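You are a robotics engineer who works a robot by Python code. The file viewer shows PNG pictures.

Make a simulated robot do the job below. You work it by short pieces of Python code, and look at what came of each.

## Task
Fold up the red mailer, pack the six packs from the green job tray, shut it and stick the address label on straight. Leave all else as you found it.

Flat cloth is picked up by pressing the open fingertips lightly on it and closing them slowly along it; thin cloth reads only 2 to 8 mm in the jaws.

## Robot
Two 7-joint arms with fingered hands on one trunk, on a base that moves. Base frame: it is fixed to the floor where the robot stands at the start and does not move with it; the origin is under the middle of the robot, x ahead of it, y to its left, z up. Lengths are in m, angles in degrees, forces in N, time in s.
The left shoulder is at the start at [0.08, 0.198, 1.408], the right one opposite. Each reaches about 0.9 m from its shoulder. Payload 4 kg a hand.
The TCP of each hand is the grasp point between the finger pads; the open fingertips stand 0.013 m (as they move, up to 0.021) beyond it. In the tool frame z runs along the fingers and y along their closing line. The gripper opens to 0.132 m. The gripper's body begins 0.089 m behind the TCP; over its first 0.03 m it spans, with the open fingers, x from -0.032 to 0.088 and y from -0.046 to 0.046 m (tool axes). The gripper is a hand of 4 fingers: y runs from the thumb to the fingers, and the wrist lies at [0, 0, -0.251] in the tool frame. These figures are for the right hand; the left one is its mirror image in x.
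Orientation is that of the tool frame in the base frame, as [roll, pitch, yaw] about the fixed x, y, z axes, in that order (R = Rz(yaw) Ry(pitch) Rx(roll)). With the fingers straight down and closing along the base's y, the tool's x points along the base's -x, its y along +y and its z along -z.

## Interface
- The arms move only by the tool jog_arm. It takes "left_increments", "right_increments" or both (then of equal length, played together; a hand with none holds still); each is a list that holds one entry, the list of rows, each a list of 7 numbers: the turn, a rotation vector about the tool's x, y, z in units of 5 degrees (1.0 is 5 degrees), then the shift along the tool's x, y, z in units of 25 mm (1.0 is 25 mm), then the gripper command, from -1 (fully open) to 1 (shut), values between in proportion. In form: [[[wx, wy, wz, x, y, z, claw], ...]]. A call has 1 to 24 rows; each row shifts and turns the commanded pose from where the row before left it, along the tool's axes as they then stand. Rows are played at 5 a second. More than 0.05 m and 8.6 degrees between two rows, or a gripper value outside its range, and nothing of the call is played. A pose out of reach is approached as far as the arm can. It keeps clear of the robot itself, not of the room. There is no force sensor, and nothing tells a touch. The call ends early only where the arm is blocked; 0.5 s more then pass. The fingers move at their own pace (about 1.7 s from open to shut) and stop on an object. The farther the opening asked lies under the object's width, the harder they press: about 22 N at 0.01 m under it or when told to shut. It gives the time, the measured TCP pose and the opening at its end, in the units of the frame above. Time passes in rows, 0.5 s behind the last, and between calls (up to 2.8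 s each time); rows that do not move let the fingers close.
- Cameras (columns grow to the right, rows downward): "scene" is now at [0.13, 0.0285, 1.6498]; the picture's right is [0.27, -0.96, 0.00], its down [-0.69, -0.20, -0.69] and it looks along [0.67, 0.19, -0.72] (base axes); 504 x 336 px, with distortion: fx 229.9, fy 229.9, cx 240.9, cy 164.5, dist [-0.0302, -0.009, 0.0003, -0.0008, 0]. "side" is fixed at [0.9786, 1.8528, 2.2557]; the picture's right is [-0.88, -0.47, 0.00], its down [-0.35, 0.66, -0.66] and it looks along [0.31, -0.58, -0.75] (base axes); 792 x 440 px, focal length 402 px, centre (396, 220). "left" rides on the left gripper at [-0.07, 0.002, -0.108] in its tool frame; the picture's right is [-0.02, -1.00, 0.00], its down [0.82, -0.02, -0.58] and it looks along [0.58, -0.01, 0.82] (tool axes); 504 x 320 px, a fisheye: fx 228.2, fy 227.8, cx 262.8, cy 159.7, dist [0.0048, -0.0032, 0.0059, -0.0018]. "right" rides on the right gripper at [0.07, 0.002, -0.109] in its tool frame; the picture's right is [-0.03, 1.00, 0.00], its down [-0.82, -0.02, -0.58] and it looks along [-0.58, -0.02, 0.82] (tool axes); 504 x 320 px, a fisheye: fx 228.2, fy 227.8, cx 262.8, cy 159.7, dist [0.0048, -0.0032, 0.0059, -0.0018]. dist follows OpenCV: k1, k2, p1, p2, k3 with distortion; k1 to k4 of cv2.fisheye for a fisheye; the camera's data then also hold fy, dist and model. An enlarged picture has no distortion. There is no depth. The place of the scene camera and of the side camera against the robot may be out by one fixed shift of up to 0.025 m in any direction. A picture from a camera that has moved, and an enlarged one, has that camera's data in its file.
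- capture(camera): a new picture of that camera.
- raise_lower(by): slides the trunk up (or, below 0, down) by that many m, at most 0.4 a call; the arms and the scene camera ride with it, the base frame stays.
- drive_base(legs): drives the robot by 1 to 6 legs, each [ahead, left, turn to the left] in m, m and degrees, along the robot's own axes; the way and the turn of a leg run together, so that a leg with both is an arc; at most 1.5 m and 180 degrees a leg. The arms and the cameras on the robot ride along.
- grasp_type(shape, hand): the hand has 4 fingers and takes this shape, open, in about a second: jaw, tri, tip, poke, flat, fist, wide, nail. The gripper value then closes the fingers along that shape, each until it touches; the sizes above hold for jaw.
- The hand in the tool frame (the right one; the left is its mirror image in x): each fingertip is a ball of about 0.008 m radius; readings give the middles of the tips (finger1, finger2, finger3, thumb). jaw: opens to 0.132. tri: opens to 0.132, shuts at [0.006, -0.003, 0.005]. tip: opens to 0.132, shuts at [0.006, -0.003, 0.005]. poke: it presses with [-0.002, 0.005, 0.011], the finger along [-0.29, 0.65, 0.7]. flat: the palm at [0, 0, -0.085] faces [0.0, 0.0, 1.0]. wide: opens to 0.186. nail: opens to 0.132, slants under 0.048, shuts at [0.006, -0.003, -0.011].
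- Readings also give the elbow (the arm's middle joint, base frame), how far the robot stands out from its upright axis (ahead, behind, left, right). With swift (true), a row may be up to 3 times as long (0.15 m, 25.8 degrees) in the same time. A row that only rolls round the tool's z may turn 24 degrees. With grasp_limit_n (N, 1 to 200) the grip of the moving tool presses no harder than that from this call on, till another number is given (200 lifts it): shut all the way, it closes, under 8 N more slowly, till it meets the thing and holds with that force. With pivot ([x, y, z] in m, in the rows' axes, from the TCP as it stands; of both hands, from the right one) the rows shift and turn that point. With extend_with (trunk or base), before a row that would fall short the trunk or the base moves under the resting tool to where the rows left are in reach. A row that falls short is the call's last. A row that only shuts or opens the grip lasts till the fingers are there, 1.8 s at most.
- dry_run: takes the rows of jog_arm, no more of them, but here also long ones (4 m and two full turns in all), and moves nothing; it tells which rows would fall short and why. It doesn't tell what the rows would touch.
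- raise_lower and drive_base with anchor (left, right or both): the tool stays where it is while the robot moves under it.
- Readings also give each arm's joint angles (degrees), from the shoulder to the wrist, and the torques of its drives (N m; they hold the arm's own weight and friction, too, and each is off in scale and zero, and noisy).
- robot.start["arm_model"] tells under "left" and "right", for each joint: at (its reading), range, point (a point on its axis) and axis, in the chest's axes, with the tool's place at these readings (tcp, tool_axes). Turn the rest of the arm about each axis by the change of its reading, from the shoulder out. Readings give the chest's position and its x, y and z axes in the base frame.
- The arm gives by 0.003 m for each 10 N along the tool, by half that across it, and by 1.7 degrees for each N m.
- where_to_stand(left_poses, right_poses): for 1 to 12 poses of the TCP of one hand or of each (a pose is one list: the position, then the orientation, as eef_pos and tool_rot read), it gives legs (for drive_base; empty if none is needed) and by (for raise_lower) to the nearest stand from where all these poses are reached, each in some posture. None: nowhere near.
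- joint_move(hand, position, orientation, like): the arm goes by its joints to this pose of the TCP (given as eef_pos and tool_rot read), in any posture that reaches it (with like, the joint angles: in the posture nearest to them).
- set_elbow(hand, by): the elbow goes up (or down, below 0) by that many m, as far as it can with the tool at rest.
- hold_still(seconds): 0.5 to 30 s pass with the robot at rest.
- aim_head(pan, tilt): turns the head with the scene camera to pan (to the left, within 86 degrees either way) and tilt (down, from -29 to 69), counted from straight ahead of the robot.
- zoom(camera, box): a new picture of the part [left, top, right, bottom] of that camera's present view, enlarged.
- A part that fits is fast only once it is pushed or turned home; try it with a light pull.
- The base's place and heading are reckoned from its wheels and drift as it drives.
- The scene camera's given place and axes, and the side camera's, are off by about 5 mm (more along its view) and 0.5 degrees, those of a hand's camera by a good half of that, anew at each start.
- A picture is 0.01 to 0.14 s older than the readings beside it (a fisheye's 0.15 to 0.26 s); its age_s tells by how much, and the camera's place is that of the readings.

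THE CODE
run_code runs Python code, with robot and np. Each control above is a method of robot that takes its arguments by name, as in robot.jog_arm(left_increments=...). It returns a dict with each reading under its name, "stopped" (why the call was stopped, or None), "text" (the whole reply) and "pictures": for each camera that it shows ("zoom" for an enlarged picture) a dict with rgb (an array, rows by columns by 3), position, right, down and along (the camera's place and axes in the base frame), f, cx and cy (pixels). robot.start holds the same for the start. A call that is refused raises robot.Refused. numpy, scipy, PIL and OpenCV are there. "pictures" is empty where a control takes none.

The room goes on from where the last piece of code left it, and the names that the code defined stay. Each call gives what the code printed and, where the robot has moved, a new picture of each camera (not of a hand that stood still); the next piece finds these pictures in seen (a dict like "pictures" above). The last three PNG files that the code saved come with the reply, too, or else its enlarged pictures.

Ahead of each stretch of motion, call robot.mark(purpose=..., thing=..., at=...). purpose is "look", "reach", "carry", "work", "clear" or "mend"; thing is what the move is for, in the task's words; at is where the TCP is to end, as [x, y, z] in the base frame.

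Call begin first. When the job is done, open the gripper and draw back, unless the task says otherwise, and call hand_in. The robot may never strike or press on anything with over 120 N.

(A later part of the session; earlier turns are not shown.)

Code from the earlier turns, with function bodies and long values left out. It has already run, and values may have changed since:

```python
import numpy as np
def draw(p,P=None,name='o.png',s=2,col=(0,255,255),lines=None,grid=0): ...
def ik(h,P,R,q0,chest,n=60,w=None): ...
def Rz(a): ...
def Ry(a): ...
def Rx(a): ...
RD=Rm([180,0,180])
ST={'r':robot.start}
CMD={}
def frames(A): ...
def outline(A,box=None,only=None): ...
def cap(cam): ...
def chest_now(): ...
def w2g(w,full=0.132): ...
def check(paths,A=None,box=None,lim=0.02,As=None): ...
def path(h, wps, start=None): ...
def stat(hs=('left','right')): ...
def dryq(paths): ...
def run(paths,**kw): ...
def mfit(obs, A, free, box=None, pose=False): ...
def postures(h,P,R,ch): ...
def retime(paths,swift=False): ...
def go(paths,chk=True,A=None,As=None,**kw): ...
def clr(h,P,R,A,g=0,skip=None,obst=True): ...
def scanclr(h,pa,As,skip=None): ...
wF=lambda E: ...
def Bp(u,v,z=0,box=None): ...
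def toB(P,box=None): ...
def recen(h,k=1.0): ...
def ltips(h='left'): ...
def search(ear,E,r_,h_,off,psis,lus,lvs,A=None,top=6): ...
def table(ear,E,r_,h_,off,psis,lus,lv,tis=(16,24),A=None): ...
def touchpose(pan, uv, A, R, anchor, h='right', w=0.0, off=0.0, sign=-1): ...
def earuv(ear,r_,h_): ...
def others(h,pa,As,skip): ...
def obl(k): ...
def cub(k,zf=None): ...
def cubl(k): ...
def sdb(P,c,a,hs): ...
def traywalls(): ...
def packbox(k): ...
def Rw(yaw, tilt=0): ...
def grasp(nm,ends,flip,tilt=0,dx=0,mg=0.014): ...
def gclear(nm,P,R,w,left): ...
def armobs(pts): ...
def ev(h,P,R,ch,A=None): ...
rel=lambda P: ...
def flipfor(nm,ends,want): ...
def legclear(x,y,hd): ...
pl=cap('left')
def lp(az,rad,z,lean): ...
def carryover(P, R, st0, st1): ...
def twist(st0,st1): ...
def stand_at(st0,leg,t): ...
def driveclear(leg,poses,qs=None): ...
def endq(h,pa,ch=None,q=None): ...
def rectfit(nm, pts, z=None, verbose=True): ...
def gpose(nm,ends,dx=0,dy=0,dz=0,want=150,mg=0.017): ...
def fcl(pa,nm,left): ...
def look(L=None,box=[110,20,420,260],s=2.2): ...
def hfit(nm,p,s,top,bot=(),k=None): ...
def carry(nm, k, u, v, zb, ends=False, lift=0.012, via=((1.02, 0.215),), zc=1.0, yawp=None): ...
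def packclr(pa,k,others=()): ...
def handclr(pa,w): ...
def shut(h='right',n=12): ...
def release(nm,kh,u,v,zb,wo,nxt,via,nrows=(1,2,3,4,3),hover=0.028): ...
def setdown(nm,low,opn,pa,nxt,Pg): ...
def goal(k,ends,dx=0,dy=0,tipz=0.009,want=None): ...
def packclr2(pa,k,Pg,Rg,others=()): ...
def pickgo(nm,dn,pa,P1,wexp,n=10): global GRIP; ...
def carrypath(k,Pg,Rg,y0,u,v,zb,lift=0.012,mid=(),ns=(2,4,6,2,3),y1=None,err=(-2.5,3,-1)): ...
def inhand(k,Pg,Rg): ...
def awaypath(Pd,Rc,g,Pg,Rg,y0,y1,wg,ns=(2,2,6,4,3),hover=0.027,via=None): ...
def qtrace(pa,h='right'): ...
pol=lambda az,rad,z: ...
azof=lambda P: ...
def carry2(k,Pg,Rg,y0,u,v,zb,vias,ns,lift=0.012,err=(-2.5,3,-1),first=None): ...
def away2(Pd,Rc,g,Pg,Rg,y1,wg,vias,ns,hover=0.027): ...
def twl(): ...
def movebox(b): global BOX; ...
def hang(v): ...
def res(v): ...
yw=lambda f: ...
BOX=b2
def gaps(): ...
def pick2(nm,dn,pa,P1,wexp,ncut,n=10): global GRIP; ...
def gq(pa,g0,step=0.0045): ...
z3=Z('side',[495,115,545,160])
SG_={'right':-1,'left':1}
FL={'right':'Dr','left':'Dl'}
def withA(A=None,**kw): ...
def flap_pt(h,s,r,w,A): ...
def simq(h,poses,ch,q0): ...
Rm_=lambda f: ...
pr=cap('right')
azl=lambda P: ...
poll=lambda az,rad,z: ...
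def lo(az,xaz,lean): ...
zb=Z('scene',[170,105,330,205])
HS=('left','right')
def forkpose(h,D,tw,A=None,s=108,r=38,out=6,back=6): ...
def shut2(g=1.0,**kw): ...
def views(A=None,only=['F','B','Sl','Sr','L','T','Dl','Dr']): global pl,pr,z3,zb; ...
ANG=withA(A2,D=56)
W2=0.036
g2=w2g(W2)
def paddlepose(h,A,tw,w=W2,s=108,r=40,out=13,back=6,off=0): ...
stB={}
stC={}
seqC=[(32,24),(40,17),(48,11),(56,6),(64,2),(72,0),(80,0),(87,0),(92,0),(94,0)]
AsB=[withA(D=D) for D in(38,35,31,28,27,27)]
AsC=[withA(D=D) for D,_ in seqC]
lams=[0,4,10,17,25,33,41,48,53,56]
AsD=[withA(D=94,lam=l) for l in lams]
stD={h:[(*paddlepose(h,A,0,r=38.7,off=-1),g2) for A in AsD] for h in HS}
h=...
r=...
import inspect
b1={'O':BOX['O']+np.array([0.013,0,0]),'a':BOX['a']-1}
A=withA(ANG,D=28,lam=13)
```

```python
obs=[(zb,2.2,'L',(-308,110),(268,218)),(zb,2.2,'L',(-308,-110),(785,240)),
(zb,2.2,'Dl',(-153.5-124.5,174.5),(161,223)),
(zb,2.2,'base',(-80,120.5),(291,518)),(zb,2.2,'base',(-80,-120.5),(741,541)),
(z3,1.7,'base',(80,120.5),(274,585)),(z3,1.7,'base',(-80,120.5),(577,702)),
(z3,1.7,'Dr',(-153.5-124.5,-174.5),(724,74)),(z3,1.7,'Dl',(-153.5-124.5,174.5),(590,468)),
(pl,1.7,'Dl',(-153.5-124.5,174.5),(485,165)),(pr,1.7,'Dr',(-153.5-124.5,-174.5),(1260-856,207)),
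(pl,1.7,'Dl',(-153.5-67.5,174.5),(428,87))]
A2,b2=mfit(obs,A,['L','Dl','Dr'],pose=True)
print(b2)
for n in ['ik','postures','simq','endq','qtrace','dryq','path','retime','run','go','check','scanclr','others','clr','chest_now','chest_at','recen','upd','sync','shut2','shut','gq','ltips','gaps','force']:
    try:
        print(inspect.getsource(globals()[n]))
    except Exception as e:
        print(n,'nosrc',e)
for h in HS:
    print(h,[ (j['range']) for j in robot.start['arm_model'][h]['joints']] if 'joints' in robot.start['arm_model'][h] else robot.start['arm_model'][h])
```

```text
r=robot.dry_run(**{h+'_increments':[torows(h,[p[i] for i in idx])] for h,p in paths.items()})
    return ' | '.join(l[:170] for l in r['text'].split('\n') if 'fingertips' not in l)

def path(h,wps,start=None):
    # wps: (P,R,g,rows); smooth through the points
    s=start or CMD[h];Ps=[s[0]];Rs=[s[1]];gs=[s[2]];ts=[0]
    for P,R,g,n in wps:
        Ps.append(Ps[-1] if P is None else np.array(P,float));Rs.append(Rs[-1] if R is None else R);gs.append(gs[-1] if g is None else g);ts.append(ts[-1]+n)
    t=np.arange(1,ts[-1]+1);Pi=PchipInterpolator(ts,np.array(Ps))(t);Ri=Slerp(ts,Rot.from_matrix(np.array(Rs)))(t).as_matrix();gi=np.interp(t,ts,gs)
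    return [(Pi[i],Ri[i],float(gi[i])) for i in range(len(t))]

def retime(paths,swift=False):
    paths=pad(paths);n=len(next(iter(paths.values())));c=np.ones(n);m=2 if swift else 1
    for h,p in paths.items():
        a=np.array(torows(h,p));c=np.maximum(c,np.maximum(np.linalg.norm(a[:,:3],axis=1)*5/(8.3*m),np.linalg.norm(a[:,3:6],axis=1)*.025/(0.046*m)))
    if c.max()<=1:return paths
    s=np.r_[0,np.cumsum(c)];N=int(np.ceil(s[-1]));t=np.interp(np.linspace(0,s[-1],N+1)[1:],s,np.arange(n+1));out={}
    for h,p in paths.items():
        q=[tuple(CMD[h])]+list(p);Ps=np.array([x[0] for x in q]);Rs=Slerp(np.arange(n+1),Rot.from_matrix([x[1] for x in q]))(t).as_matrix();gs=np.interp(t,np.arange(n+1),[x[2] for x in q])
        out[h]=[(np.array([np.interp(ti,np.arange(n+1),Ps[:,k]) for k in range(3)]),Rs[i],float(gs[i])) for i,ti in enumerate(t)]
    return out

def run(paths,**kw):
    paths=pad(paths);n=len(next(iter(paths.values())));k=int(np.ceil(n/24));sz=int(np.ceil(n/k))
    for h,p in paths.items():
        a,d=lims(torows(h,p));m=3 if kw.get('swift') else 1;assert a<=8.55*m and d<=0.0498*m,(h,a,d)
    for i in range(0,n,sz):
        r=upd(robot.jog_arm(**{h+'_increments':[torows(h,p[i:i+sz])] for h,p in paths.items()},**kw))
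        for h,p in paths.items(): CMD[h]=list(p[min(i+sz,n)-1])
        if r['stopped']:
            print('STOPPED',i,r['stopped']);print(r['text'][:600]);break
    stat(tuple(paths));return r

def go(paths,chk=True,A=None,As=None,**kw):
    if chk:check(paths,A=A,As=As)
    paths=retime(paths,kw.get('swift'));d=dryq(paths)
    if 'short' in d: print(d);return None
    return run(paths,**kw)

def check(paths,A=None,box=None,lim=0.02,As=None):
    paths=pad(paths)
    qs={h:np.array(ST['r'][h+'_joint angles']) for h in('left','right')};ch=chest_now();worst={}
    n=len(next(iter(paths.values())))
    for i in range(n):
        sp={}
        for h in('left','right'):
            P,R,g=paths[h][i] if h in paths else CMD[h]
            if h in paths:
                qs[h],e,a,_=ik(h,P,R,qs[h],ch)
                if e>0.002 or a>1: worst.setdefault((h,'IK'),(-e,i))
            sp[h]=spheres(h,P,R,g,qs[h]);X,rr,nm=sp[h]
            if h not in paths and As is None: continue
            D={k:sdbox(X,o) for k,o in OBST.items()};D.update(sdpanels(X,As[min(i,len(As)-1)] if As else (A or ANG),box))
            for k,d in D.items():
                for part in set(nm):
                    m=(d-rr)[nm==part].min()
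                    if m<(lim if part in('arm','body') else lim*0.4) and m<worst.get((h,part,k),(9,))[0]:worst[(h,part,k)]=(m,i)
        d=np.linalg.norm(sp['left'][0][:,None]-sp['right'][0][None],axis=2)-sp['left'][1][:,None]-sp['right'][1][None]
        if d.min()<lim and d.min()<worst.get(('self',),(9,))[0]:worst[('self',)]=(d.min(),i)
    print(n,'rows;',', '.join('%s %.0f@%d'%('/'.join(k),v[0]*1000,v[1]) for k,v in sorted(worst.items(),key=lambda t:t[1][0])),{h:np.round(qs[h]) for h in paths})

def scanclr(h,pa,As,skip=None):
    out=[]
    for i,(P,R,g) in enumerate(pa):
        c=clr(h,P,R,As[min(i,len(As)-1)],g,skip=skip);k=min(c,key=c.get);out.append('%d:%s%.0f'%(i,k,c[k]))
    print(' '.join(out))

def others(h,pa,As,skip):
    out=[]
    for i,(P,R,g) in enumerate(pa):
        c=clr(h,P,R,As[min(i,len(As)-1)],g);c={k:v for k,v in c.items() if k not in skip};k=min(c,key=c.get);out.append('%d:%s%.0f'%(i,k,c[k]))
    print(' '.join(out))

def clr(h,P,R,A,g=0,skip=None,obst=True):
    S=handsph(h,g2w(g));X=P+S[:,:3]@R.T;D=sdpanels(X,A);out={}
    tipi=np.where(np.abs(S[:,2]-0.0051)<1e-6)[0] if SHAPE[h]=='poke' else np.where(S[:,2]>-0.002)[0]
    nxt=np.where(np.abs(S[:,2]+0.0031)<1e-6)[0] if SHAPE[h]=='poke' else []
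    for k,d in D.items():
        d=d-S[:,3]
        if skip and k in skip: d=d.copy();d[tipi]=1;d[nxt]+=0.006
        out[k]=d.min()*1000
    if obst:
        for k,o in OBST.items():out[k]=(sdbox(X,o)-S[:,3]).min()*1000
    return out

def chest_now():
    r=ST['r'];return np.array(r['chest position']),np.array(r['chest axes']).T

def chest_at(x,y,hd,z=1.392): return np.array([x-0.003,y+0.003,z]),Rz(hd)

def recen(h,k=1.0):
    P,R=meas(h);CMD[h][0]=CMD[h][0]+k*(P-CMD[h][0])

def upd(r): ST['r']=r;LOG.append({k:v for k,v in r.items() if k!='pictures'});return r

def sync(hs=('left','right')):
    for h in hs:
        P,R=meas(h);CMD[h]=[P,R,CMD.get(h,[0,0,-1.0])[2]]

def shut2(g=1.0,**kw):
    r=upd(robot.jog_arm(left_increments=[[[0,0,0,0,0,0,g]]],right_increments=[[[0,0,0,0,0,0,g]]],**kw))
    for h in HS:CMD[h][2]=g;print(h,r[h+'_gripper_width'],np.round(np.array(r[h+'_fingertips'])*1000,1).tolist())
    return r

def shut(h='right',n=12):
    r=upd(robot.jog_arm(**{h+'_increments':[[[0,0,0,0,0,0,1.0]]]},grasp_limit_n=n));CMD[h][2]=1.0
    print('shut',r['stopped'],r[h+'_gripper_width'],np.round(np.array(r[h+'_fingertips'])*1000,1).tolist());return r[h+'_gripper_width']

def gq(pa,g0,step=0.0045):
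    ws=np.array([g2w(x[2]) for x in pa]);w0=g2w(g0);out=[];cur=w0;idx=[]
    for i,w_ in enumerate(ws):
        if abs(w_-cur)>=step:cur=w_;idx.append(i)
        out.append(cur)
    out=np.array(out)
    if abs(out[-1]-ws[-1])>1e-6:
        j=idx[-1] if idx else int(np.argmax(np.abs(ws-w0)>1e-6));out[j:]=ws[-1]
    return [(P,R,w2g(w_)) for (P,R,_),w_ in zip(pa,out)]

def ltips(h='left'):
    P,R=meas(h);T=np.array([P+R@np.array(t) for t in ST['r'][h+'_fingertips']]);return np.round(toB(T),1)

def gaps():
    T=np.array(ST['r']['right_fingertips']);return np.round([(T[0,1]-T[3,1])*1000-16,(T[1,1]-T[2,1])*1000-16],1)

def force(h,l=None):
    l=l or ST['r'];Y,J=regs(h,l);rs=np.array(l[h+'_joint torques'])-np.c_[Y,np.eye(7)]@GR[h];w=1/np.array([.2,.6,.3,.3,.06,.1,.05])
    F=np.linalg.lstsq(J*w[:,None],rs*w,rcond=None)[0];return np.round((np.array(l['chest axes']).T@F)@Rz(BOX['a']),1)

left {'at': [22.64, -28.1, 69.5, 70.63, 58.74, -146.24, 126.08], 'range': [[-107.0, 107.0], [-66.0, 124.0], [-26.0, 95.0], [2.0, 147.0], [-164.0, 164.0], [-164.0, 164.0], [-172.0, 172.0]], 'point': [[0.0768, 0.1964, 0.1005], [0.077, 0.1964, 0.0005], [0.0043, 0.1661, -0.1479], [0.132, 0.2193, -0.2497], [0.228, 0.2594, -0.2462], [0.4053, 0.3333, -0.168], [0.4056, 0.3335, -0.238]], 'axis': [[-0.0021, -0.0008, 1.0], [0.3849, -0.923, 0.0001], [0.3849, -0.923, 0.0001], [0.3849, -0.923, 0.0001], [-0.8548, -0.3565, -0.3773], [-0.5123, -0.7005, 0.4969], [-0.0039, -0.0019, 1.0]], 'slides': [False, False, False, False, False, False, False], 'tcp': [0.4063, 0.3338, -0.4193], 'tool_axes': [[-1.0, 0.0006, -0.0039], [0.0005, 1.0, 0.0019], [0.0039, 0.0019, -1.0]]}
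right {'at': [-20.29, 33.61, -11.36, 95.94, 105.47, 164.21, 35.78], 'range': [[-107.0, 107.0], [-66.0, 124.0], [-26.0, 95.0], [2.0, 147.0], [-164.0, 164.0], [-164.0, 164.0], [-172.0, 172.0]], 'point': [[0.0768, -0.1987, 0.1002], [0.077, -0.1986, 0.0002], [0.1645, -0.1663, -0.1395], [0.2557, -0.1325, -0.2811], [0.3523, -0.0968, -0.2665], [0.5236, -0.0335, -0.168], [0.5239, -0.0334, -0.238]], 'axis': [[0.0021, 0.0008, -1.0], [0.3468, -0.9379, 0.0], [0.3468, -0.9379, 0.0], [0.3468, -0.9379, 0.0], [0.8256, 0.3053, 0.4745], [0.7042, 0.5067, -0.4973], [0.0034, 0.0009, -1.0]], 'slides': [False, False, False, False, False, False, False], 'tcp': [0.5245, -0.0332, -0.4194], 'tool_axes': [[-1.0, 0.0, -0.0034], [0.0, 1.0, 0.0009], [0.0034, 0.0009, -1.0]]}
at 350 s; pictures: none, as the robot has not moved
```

```python
A2,b2=mfit(obs,A,['L','Dl','Dr'],pose=True)
print(b2)
print(chest_now())
print([k for k in robot.start.keys()])
print(robot.start['text'][:1500])
```

```text
[ 1.6 -0.8 -0.5] {'L': 16.9, 'Dl': 28.7, 'Dr': 29.5} [ 0.3  0.3  0.5  0.8  0.3 -0.9  1.7 -0.9 -0.  -1.2  0.   1.   0.8 -1.6 -0.1  1.9 -0.3  4.2  0.3  1.   0.6 -0.1  0.7  0.2]
{'O': array([0.8395, 0.3825, 0.8841]), 'a': -1.2918752742767157}
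(array([0.2576, 0.3742, 1.4327]), array([[ 0.9997, -0.0258,  0.002 ],
       [ 0.0258,  0.9997,  0.0001],
       [-0.002 ,  0.    ,  1.    ]]))
['stopped', 'text', 'time', 'left_eef_pos', 'left_tool_rot', 'left_gripper_width', 'left_shape', 'left_fingertips', 'left_joint angles', 'left_joint torques', 'left_elbow', 'right_eef_pos', 'right_tool_rot', 'right_gripper_width', 'right_shape', 'right_fingertips', 'right_joint angles', 'right_joint torques', 'right_elbow', 'trunk travel left (down, up)', 'robot x, y, heading', 'stands out', 'chest position', 'chest axes', 'head pan, tilt', 'pictures', 'arm_model']
time: 0.0
left_eef_pos: [0.4107, 0.3357, 0.9876]
left_tool_rot: [-180.0, 0.0, 180.0]
left_gripper_width: 0.1321
left_shape: jaw
left_fingertips: [[-0.0183, 0.0741, 0.005], [0.0184, 0.0746, 0.0056], [0.0182, -0.074, 0.005], [-0.0187, -0.0733, 0.0059]]
left_joint angles: [22.6, -28.1, 69.5, 70.6, 58.7, -146.2, 126.1]
left_joint torques: [-1.31, 9.53, 10.89, 9.74, 0.0, -0.12, -0.24]
left_elbow: [0.1368, 0.2205, 1.1554]
right_eef_pos: [0.5279, -0.0315, 0.9867]
right_tool_rot: [180.0, -0.2, 180.0]
right_gripper_width: 0.1318
right_shape: jaw
right_fingertips: [[0.0178, 0.0744, 0.0057], [-0.0183, 0.0737, 0.0053], [-0.0178, -0.0735, 0.0043], [0.0178, -0.0742, 0.0053]]
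right_joint angles: [-20.3, 33.6, -11.4, 95.9, 105.5, 164.2, 35.8]
right_joint torques: [1.54, 12.35, 10.18, 5.92, -0.2, 0.07, 0.42]
right_elbow: [0.2544, -0.1324, 1.1279]
trunk travel left (down, up): [-0.818, 0.022]
robot x, y, heading: [-0.0008, -0.0002, -0.1]
stands out: [0.59, 0.275, 0.419, 0.284]
chest position: [0.0038, 0.0016, 1.4089]
chest axes: [[1.0, 0.0, -0.0021], [0.0, 1.0, -0.0008], [0.0021, 0.0008, 1.0]]
head pan, tilt: [15.8, 46.1]
at 350 s; pictures: none, as the robot has not moved
```

```python
movebox(b2);ANG=A2
ch=chest_now()
qL=np.array(ST['r']['left_joint angles']);qR=np.array(ST['r']['right_joint angles'])
qLm=np.array([-4,-25,73,73,122,153,-58.])
def minbend(h,P,R,ch):
    ps=postures(h,P,R,ch)
    if not ps:return None
    b=min(ps,key=lambda t:t[1]);return round(b[1]),np.round(b[0]).tolist()
for back in (0,6,12):
  for out in (0,6,15):
    print('back',back,'out',out)
    o=[]
    for lam in (0,15,30,40,50):
        A_=withA(ANG,lam=lam)
        P,R=forkpose('right',92,96,A_,out=out,back=back)
        c=clr('right',P,R,withA(A_,D=92),w2g(0.003),skip=['Dr']);c.pop('Dr',None);k=min(c,key=c.get)
        o.append((lam,minbend('right',P,R,ch),k,round(c[k])))
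    print(o)
```

```text
back 0 out 0
[(0, (108, [-5.0, 93.0, 20.0]), 'T', 1), (15, (112, [24.0, 67.0, 7.0]), 'T', 6), (30, None, 'T', 8), (40, None, 'L', 9), (50, None, 'L', 10)]
back 0 out 6
[(0, (110, [4.0, 91.0, 9.0]), 'L', 10), (15, (117, [34.0, 54.0, 9.0]), 'L', 10), (30, None, 'L', 10), (40, None, 'L', 10), (50, None, 'L', 10)]
back 0 out 15
[(0, (117, [17.0, 77.0, 8.0]), 'L', 10), (15, (118, [53.0, 30.0, 5.0]), 'L', 10), (30, None, 'L', 11), (40, None, 'L', 11), (50, None, 'Rr', 9)]
back 6 out 0
[(0, (109, [-4.0, 89.0, 26.0]), 'T', 3), (15, (111, [23.0, 68.0, 4.0]), 'T', 7), (30, None, 'T', 9), (40, None, 'L', 10), (50, None, 'L', 10)]
back 6 out 6
[(0, (110, [3.0, 92.0, 9.0]), 'L', 10), (15, (115, [33.0, 55.0, 6.0]), 'L', 10), (30, None, 'L', 10), (40, None, 'L', 10), (50, None, 'L', 10)]
back 6 out 15
[(0, (117, [16.0, 78.0, 8.0]), 'L', 10), (15, (118, [53.0, 27.0, 8.0]), 'L', 10), (30, None, 'L', 11), (40, None, 'L', 11), (50, None, 'Sr', 8)]
back 12 out 0
[(0, (107, [-6.0, 92.0, 22.0]), 'T', 6), (15, (112, [23.0, 65.0, 8.0]), 'T', 7), (30, None, 'L', 10), (40, None, 'L', 10), (50, None, 'L', 10)]
back 12 out 6
[(0, (110, [2.0, 91.0, 11.0]), 'L', 10), (15, (114, [33.0, 55.0, 4.0]), 'L', 10), (30, None, 'L', 10), (40, None, 'L', 10), (50, None, 'Sr', 9)]
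back 12 out 15
[(0, (117, [15.0, 77.0, 10.0]), 'L', 10), (15, (117, [54.0, 26.0, 7.0]), 'L', 11), (30, None, 'L', 11), (40, None, 'L', 11), (50, None, 'Sr', 6)]
at 350 s; pictures: none, as the robot has not moved
```

```python
def pinchp(h,A,tw,rc,s=108,back=8,out=2,lagl=0,pair=False):
    sg=SG_[h];lam=A['L']+A['B']-90
    R=Rz(BOX['a'])@Ry(lam-lagl)@Rz(-sg*tw)@Ry(-back)@Rx(-sg*out)@Rz(90)@RD
    tip=np.array([0.018*sg if pair else 0,0,0.005])
    return Bp(*flap_pt(h,s,rc,-1.5,A))-R@tip,R
for back in (-6,0,8,16):
  for out in (-8,0,8,16):
    o=[]
    for lam in (0,22):
        q=qL.copy();best=None
        for tw in range(28,96,2):
            A_=withA(ANG,lam=lam*(tw>40),D=min(94,tw+max(0,(tw-28))))
            P,R=pinchp('left',A_,tw,52,back=back,out=out,pair=True)
            q,e,a,_=ik('left',P,R,q,ch)
            if e>0.002 or a>1 or q[6]<-168:break
            best=(tw,np.round(q).astype(int).tolist())
        o.append(best)
    print(back,out,o)
```

```text
-6 -8 [(58, [-14, 13, 47, 57, 53, -153, -167]), (48, [-10, 60, 5, 25, 49, -144, -167])]
-6 0 [(64, [-13, 19, 45, 49, 64, -159, -167]), (40, [-7, 12, 56, 43, 65, -158, -148])]
-6 8 [(68, [-11, 26, 44, 38, 71, -162, -168]), (40, [-4, 17, 55, 35, 74, -160, -146])]
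-6 16 [(68, [-9, 35, 39, 27, 75, -162, -168]), (40, [-1, 24, 52, 27, 81, -162, -146])]
0 -8 [(52, [-11, 7, 51, 60, 54, -148, -167]), (50, [-9, 48, 20, 28, 54, -145, -168])]
0 0 [(58, [-9, 14, 50, 51, 64, -153, -167]), (46, [-6, 62, 3, 23, 57, -142, -167])]
0 8 [(62, [-8, 21, 47, 42, 73, -158, -167]), (40, [-2, 12, 57, 41, 73, -155, -151])]
0 16 [(66, [-6, 31, 41, 32, 81, -162, -167]), (40, [1, 18, 55, 33, 81, -157, -150])]
8 -8 [(46, [-7, 0, 54, 66, 53, -140, -167]), (48, [-6, 36, 33, 31, 58, -144, -167])]
8 0 [(50, [-4, 6, 54, 57, 64, -145, -168]), (48, [-4, 46, 23, 25, 63, -143, -168])]
8 8 [(52, [-2, 12, 53, 47, 74, -150, -167]), (44, [-1, 57, 10, 21, 67, -142, -167])]
8 16 [(56, [-1, 21, 48, 37, 82, -154, -167]), (40, [3, 11, 57, 41, 81, -151, -157])]
16 -8 [(38, [-3, -9, 56, 75, 52, -132, -167]), (38, [-3, -9, 56, 75, 52, -132, -167])]
16 0 [(40, [0, -4, 57, 67, 63, -137, -167]), (46, [-1, 34, 36, 30, 67, -142, -167])]
16 8 [(42, [3, 1, 57, 57, 73, -141, -167]), (44, [2, 42, 28, 23, 72, -142, -167])]
16 16 [(44, [5, 9, 55, 47, 83, -146, -167]), (40, [6, 6, 57, 49, 82, -145, -164])]
at 350 s; pictures: none, as the robot has not moved
```

```python
def sm(t): return t*t*(3-2*t)
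def mixA(A,B,t): return {k:A[k]+(B[k]-A[k])*t for k in A}
A0=withA(ANG,lam=-0.5,D=27.5)
gS=w2g(0.003)
def poseL(A,lagl=0,tw=None,wd=0.003):
    D=A['Dl'];tw=tw if tw is not None else np.interp(D,[27,50,95],[29,50,57])
    P,R=pinchp('left',A,tw,52,back=np.interp(D,[27,95],[2,0]),out=7,pair=True,lagl=lagl)
    return P,R
def poseR(A,lag=6):
    D=A['Dr'];return pinchp('right',A,D+lag,40,back=np.interp(D,[27,95],[4,12]),out=4)
for D in (27.5,45,60,80,95):
    A_=withA(A0,D=D)
    for h,(P,R) in (('left',poseL(A_)),('right',poseR(A_,6*(D>30)))):
        c=clr(h,P,R,A_,gS if D>30 else g2,skip=[FL[h]] if D>30 else None);print(D,h,{k:round(v) for k,v in c.items() if v<14},simq(h,[(P,R)],ch,qL if h=='left' else qR))
for lam in (10,16,22):
    A_=withA(A0,D=95,lam=lam)
    for lagl in (lam,lam*0.6):
        P,R=poseL(A_,lagl,tw=55);c=clr('left',P,R,A_,gS,skip=['Dl']);print(lam,lagl,{k:round(v) for k,v in c.items() if v<20},simq('left',[(P,R)],ch,qL))
    P,R=poseR(A_);c=clr('right',P,R,A_,gS,skip=['Dr']);print(lam,'R',{k:round(v) for k,v in c.items() if v<20},simq('right',[(P,R)],ch,qR))
```

```text
27.5 left {} [([0, 1, 65, 47, 72, -153, -145], 0, 0)]
27.5 right {} [([-4, -14, 77, 51, 127, 145, -77], 0, 0)]
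45 left {'Dl': 4} [([-2, 9, 58, 45, 73, -155, -157], 0, 0)]
45 right {'L': 13, 'Dr': 1} [([-3, -11, 78, 45, 132, 142, -98], 0, 0)]
60 left {'Dl': 4} [([-4, 13, 54, 44, 72, -155, -162], 0, 0)]
60 right {'L': 13, 'Dr': 1} [([-3, -8, 79, 40, 134, 141, -112], 0, 0)]
80 left {'Dl': 2} [([-6, 17, 52, 42, 71, -155, -164], 0, 0)]
80 right {'L': 13, 'Dr': 0} [([-4, -4, 79, 33, 137, 141, -131], 0, 0)]
95 left {'Dl': 1} [([-8, 18, 51, 42, 71, -155, -164], 0, 0)]
95 right {'L': 10, 'T': 9, 'Dr': 0} [([-4, 1, 79, 26, 138, 141, -145], 0, 0)]
10 10 {'T': 15, 'Dl': 0} [([-7, 24, 43, 41, 66, -149, -168], 0, 0)]
10 6.0 {'Dl': 0} [([-7, 30, 39, 36, 68, -151, -166], 0, 0)]
10 R {'L': 10, 'T': 9, 'Dr': 0} [([-4, 22, 64, 9, 138, 143, -147], 0, 0)]
16 16 {'T': 4, 'Dl': 1} [([-7, 29, 35, 43, 64, -147, -169], 0, 0)]
16 9.6 {'T': 16, 'Dl': 0} [([-7, 37, 31, 33, 65, -148, -169], 0, 0)]
16 R {'L': 10, 'T': 9, 'Dr': 0} [([-3, 36, 48, 6, 137, 144, -148], 0, 0)]
22 22 {'T': -5, 'Dl': 1} [([-7, 34, 25, 48, 64, -146, -170], 0, 0)]
22 13.2 {'T': 9, 'Dl': 0} [([-7, 48, 12, 38, 66, -148, -168], 0, 0)]
22 R {'L': 10, 'T': 9, 'Dr': 0} [([-3, 55, 22, 7, 139, 143, -148], 0, 0)]
at 350 s; pictures: none, as the robot has not moved
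```

```python
PL,RL=poseL(A0);PR,RR=poseR(A0,1)
pa={'left':path('left',[(PL,RL,g2,6)]),'right':path('right',[(PR,RR,g2,6)])}
As=[mixA(ANG,A0,min(1,t)) for t in np.linspace(0,1.6,7)[1:]]
for h in HS: scanclr(h,pa[h],As)
print(toB(PL),toB(PR))
robot.mark(purpose='mend',thing='dust flaps of the red mailer',at=PR.tolist())
go(pa,As=As)
views(A0)
```

```text
0:Dl-1 1:Dl0 2:Dl2 3:Dl4 4:Dl11 5:Dl16
0:Dr-5 1:Dr-3 2:Dr-1 3:Dr3 4:Dr10 5:Dr16
[-54.8045 172.4895 183.2677] [ -69.5099 -146.1863  185.3474]
6 rows; right/tip/Dr -5@0, left/tip/Dl -1@0, right/tip/L 1@0, left/tip/L 4@0, right/body/T 17@5 {'left': array([   0.,    1.,   65.,   47.,   72., -153., -145.]), 'right': array([ -4., -14.,  78.,  50., 128., 145., -78.])}
left B [-55.  172.7 181.7] err [-0.2  0.2 -1.6] [0.  0.1 0. ] w 0.037 q [0.3, 0.0, 66.0, 47.1, 71.9, -152.8, -145.3] elb [-347.  190.  346.]
right B [ -70.8 -147.3  185.8] err [-1.3 -1.1  0.5] [ 0.  -0.1 -0.1] w 0.0371 q [-3.2, -15.7, 78.7, 51.5, 127.6, 145.3, -78.4] elb [-376. -203.  344.]
at 351 s; pictures: scene, right, left, side, a.png, b.png, c.png
```

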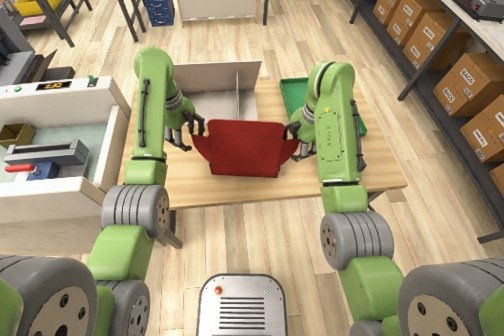

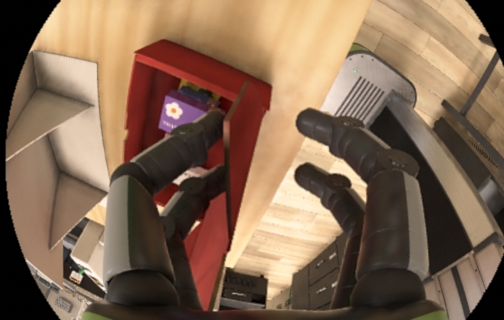

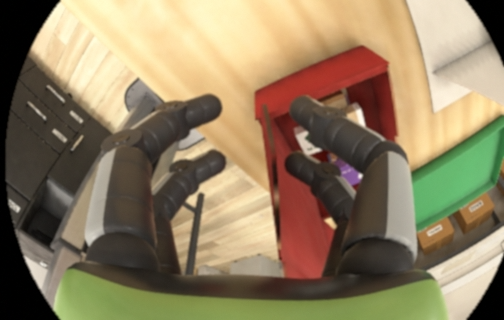

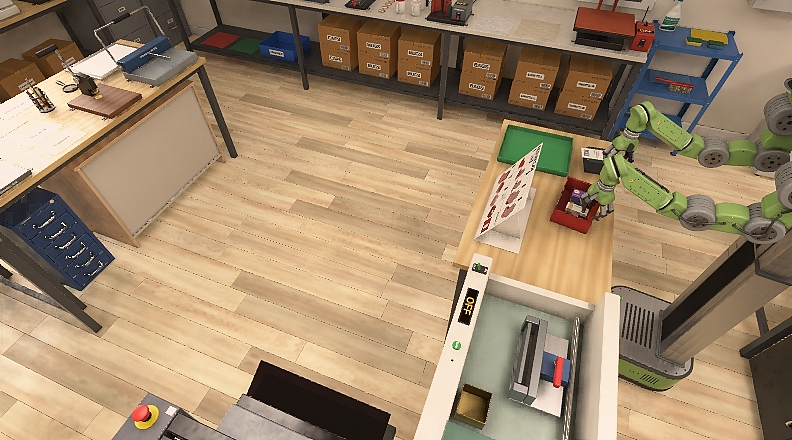

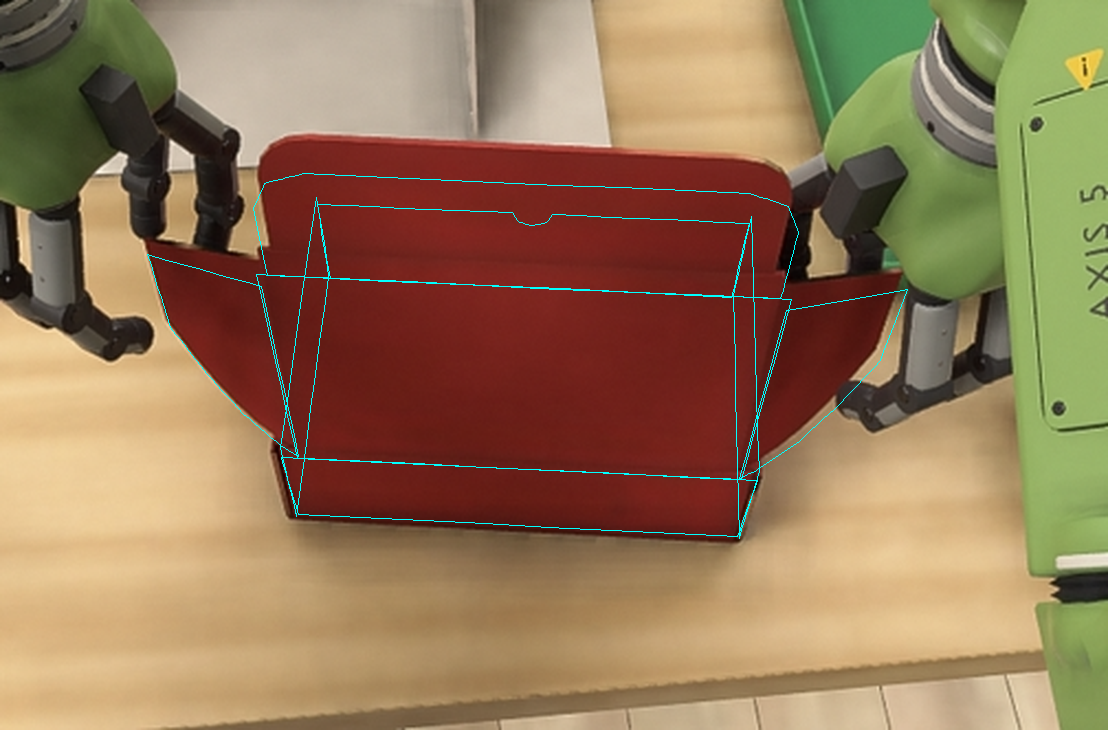

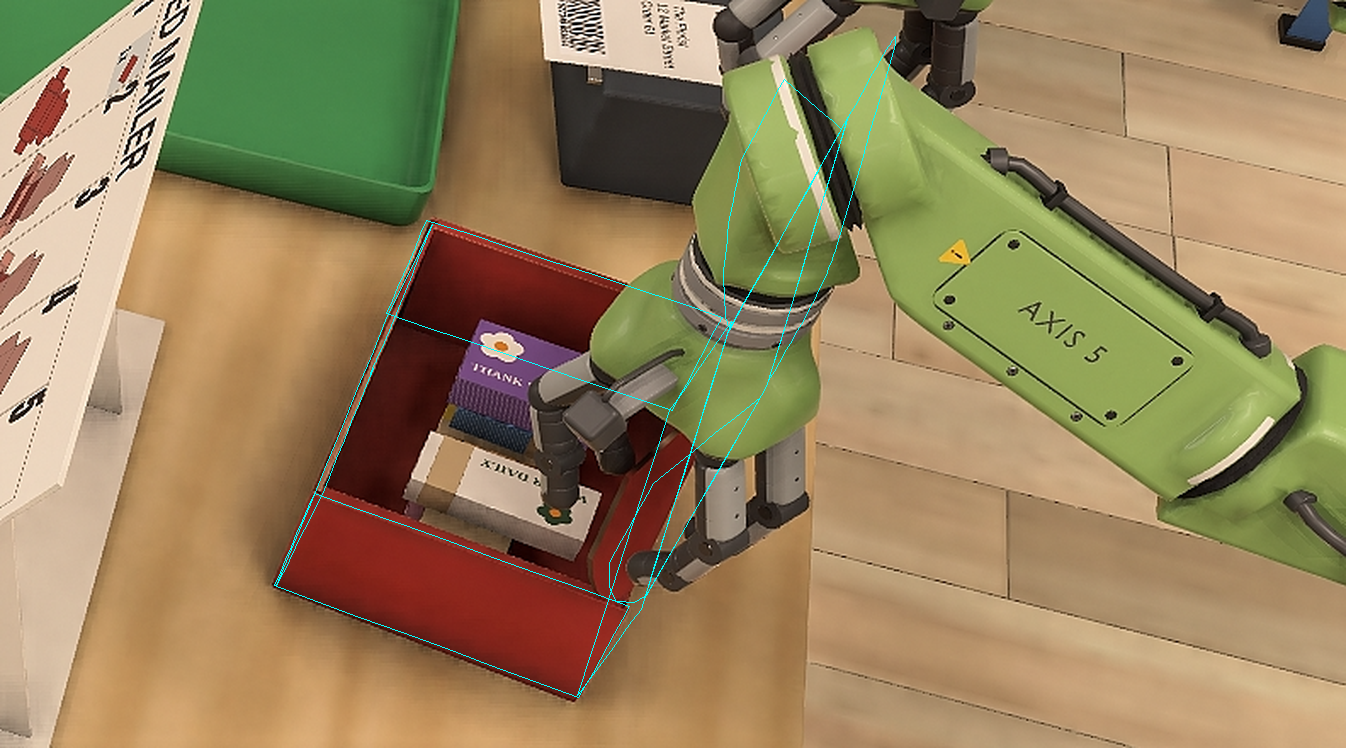

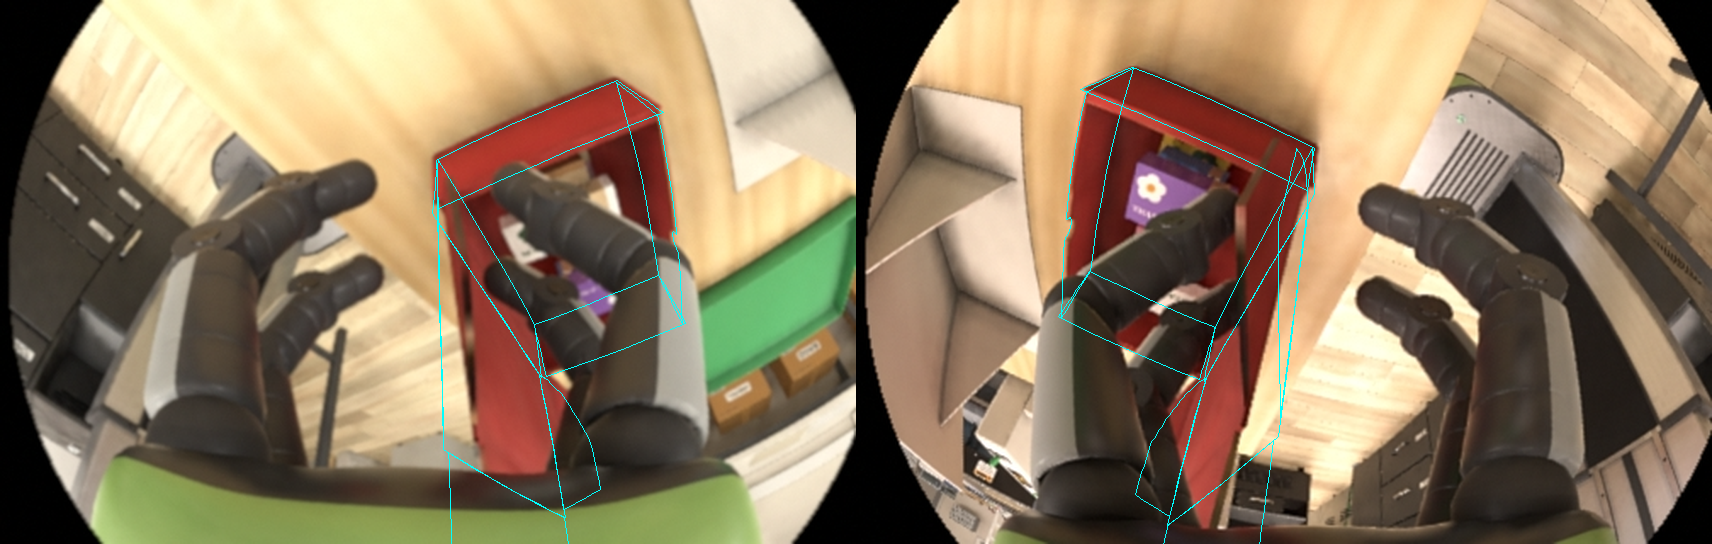

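```python
obs=[(zb,2.2,'L',(-308,110),(258,246)),(zb,2.2,'L',(-308,-110),(783,270)),
(zb,2.2,'Dl',(-153.5-124.5,174.5),(146,239)),(zb,2.2,'Dr',(-153.5-124.5,-174.5),(902,269)),
(zb,2.2,'Dl',(-153.5-67.5,174.5),(168,324)),(zb,2.2,'Dr',(-153.5-67.5,-174.5),(878,344)),
(zb,2.2,'base',(-80,120.5),(290,517)),(zb,2.2,'base',(-80,-120.5),(740,541)),
(z3,1.7,'base',(80,120.5),(274,585)),(z3,1.7,'base',(-80,120.5),(577,702))]
A2,b2=mfit(obs,withA(ANG,lam=6,D=22),['L','Dl','Dr','B'],pose=True)
A2,b2=mfit(obs,withA(ANG,lam=6,D=22),['L','Dl','Dr'],pose=True)
L_=outline(A2,only=['L','T','Dl','Dr'])
pl=cap('left');pr=cap('right')
draw(pl,None,'a.png',2.6,lines=L_);draw(pr,None,'b.png',2.6,lines=L_)
print(ltips('left'),ltips('right'))
```

```text
[-0.6  0.8 -0.2] {'L': 5.1, 'Dl': 23.6, 'Dr': 28.8, 'B': 88.7} [ 0.8 -0.3  1.4  0.3 -0.6  0.5 -0.1 -0.5 -0.8 -1.6 -1.2  1.5  1.2 -0.5 -0.5 -0.4 -0.   1.4  0.6 -0.7]
[ 0.1  1.  -0.1] {'L': 10.7, 'Dl': 25.3, 'Dr': 29.6} [ 1.  -0.2  1.3 -0.1  0.6  0.7 -1.1 -0.4 -0.  -0.2 -1.9  2.9  1.2 -0.8 -0.5 -1.2 -0.5  1.5  0.3 -0.9]
[[-69.3 200.1 173.1]
 [-86.8 169.3 178.4]
 [-41.1 143.7 179.5]
 [-24.7 174.8 175.9]] [[ -83.8 -175.   177.5]
 [-102.1 -143.7  179.8]
 [ -56.7 -118.9  183.7]
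 [ -38.8 -149.9  181.5]]
at 351 s; pictures: a.png, b.png
```

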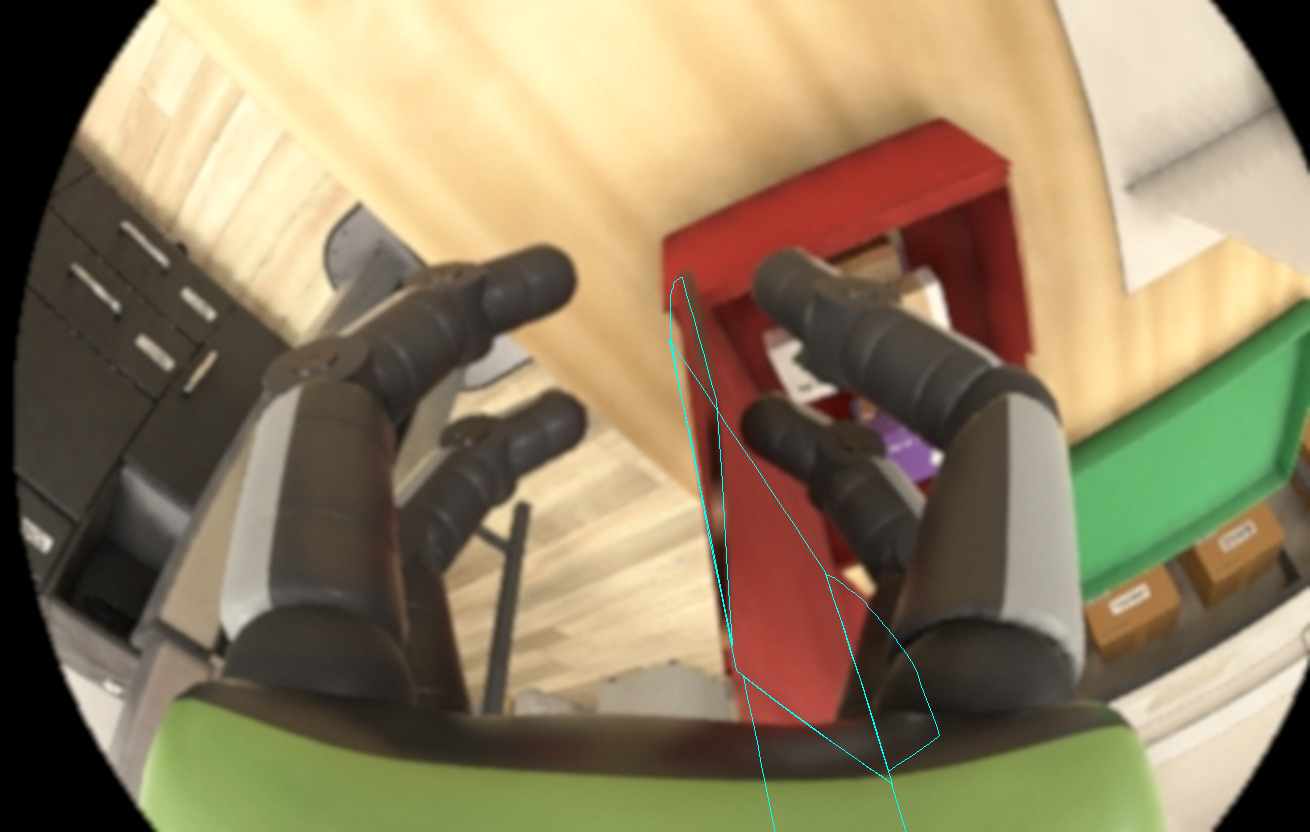

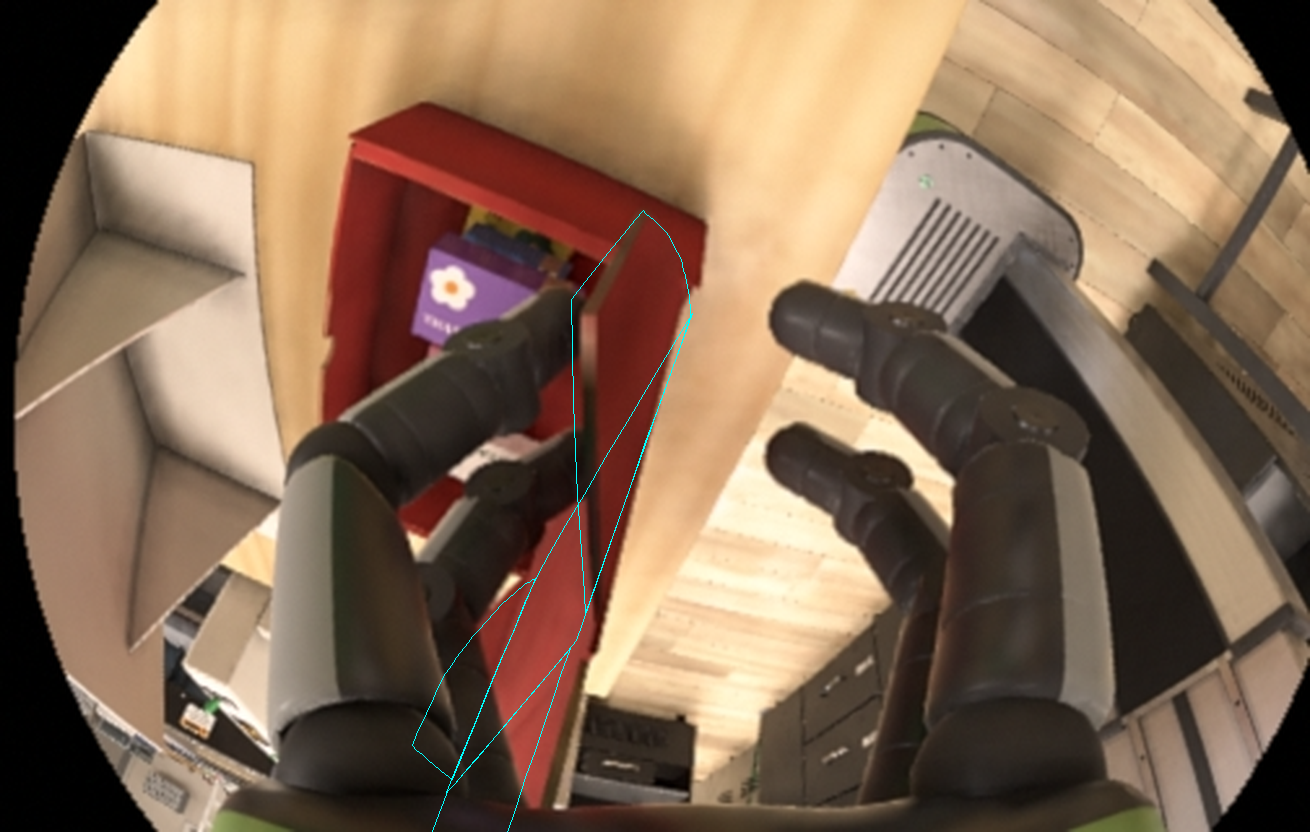

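```python
movebox(b2)
ANG=withA(A2,B=88.0,L=6.2,Dl=24,Dr=29)
robot.mark(purpose='reach',thing='dust flaps of the red mailer',at=CMD['right'][0].tolist())
r=shut2(1.0)
A1=withA(ANG,lam=-1,D=28)
views(A1)
print(ltips('left'),ltips('right'))
```

```text
left 0.0001 [[-17.9, 5.6, 5.4], [17.7, 7.1, 3.4], [18.4, -6.9, 4.0], [-17.4, -3.4, 4.6]]
right 0.0049 [[18.3, 4.0, 3.0], [-18.7, -0.6, 3.3], [-18.4, -13.8, 4.8], [19.7, -9.2, 3.9]]
[[-52.  189.1 174.3]
 [-70.6 159.3 180.4]
 [-58.8 151.8 180.5]
 [-44.4 184.3 175.5]] [[ -65.1 -164.7  180.5]
 [ -78.8 -130.1  183. ]
 [ -67.  -123.9  182.5]
 [ -52.8 -159.5  180.6]]
at 354 s; pictures: scene, right, left, side, a.png, b.png, c.png
```

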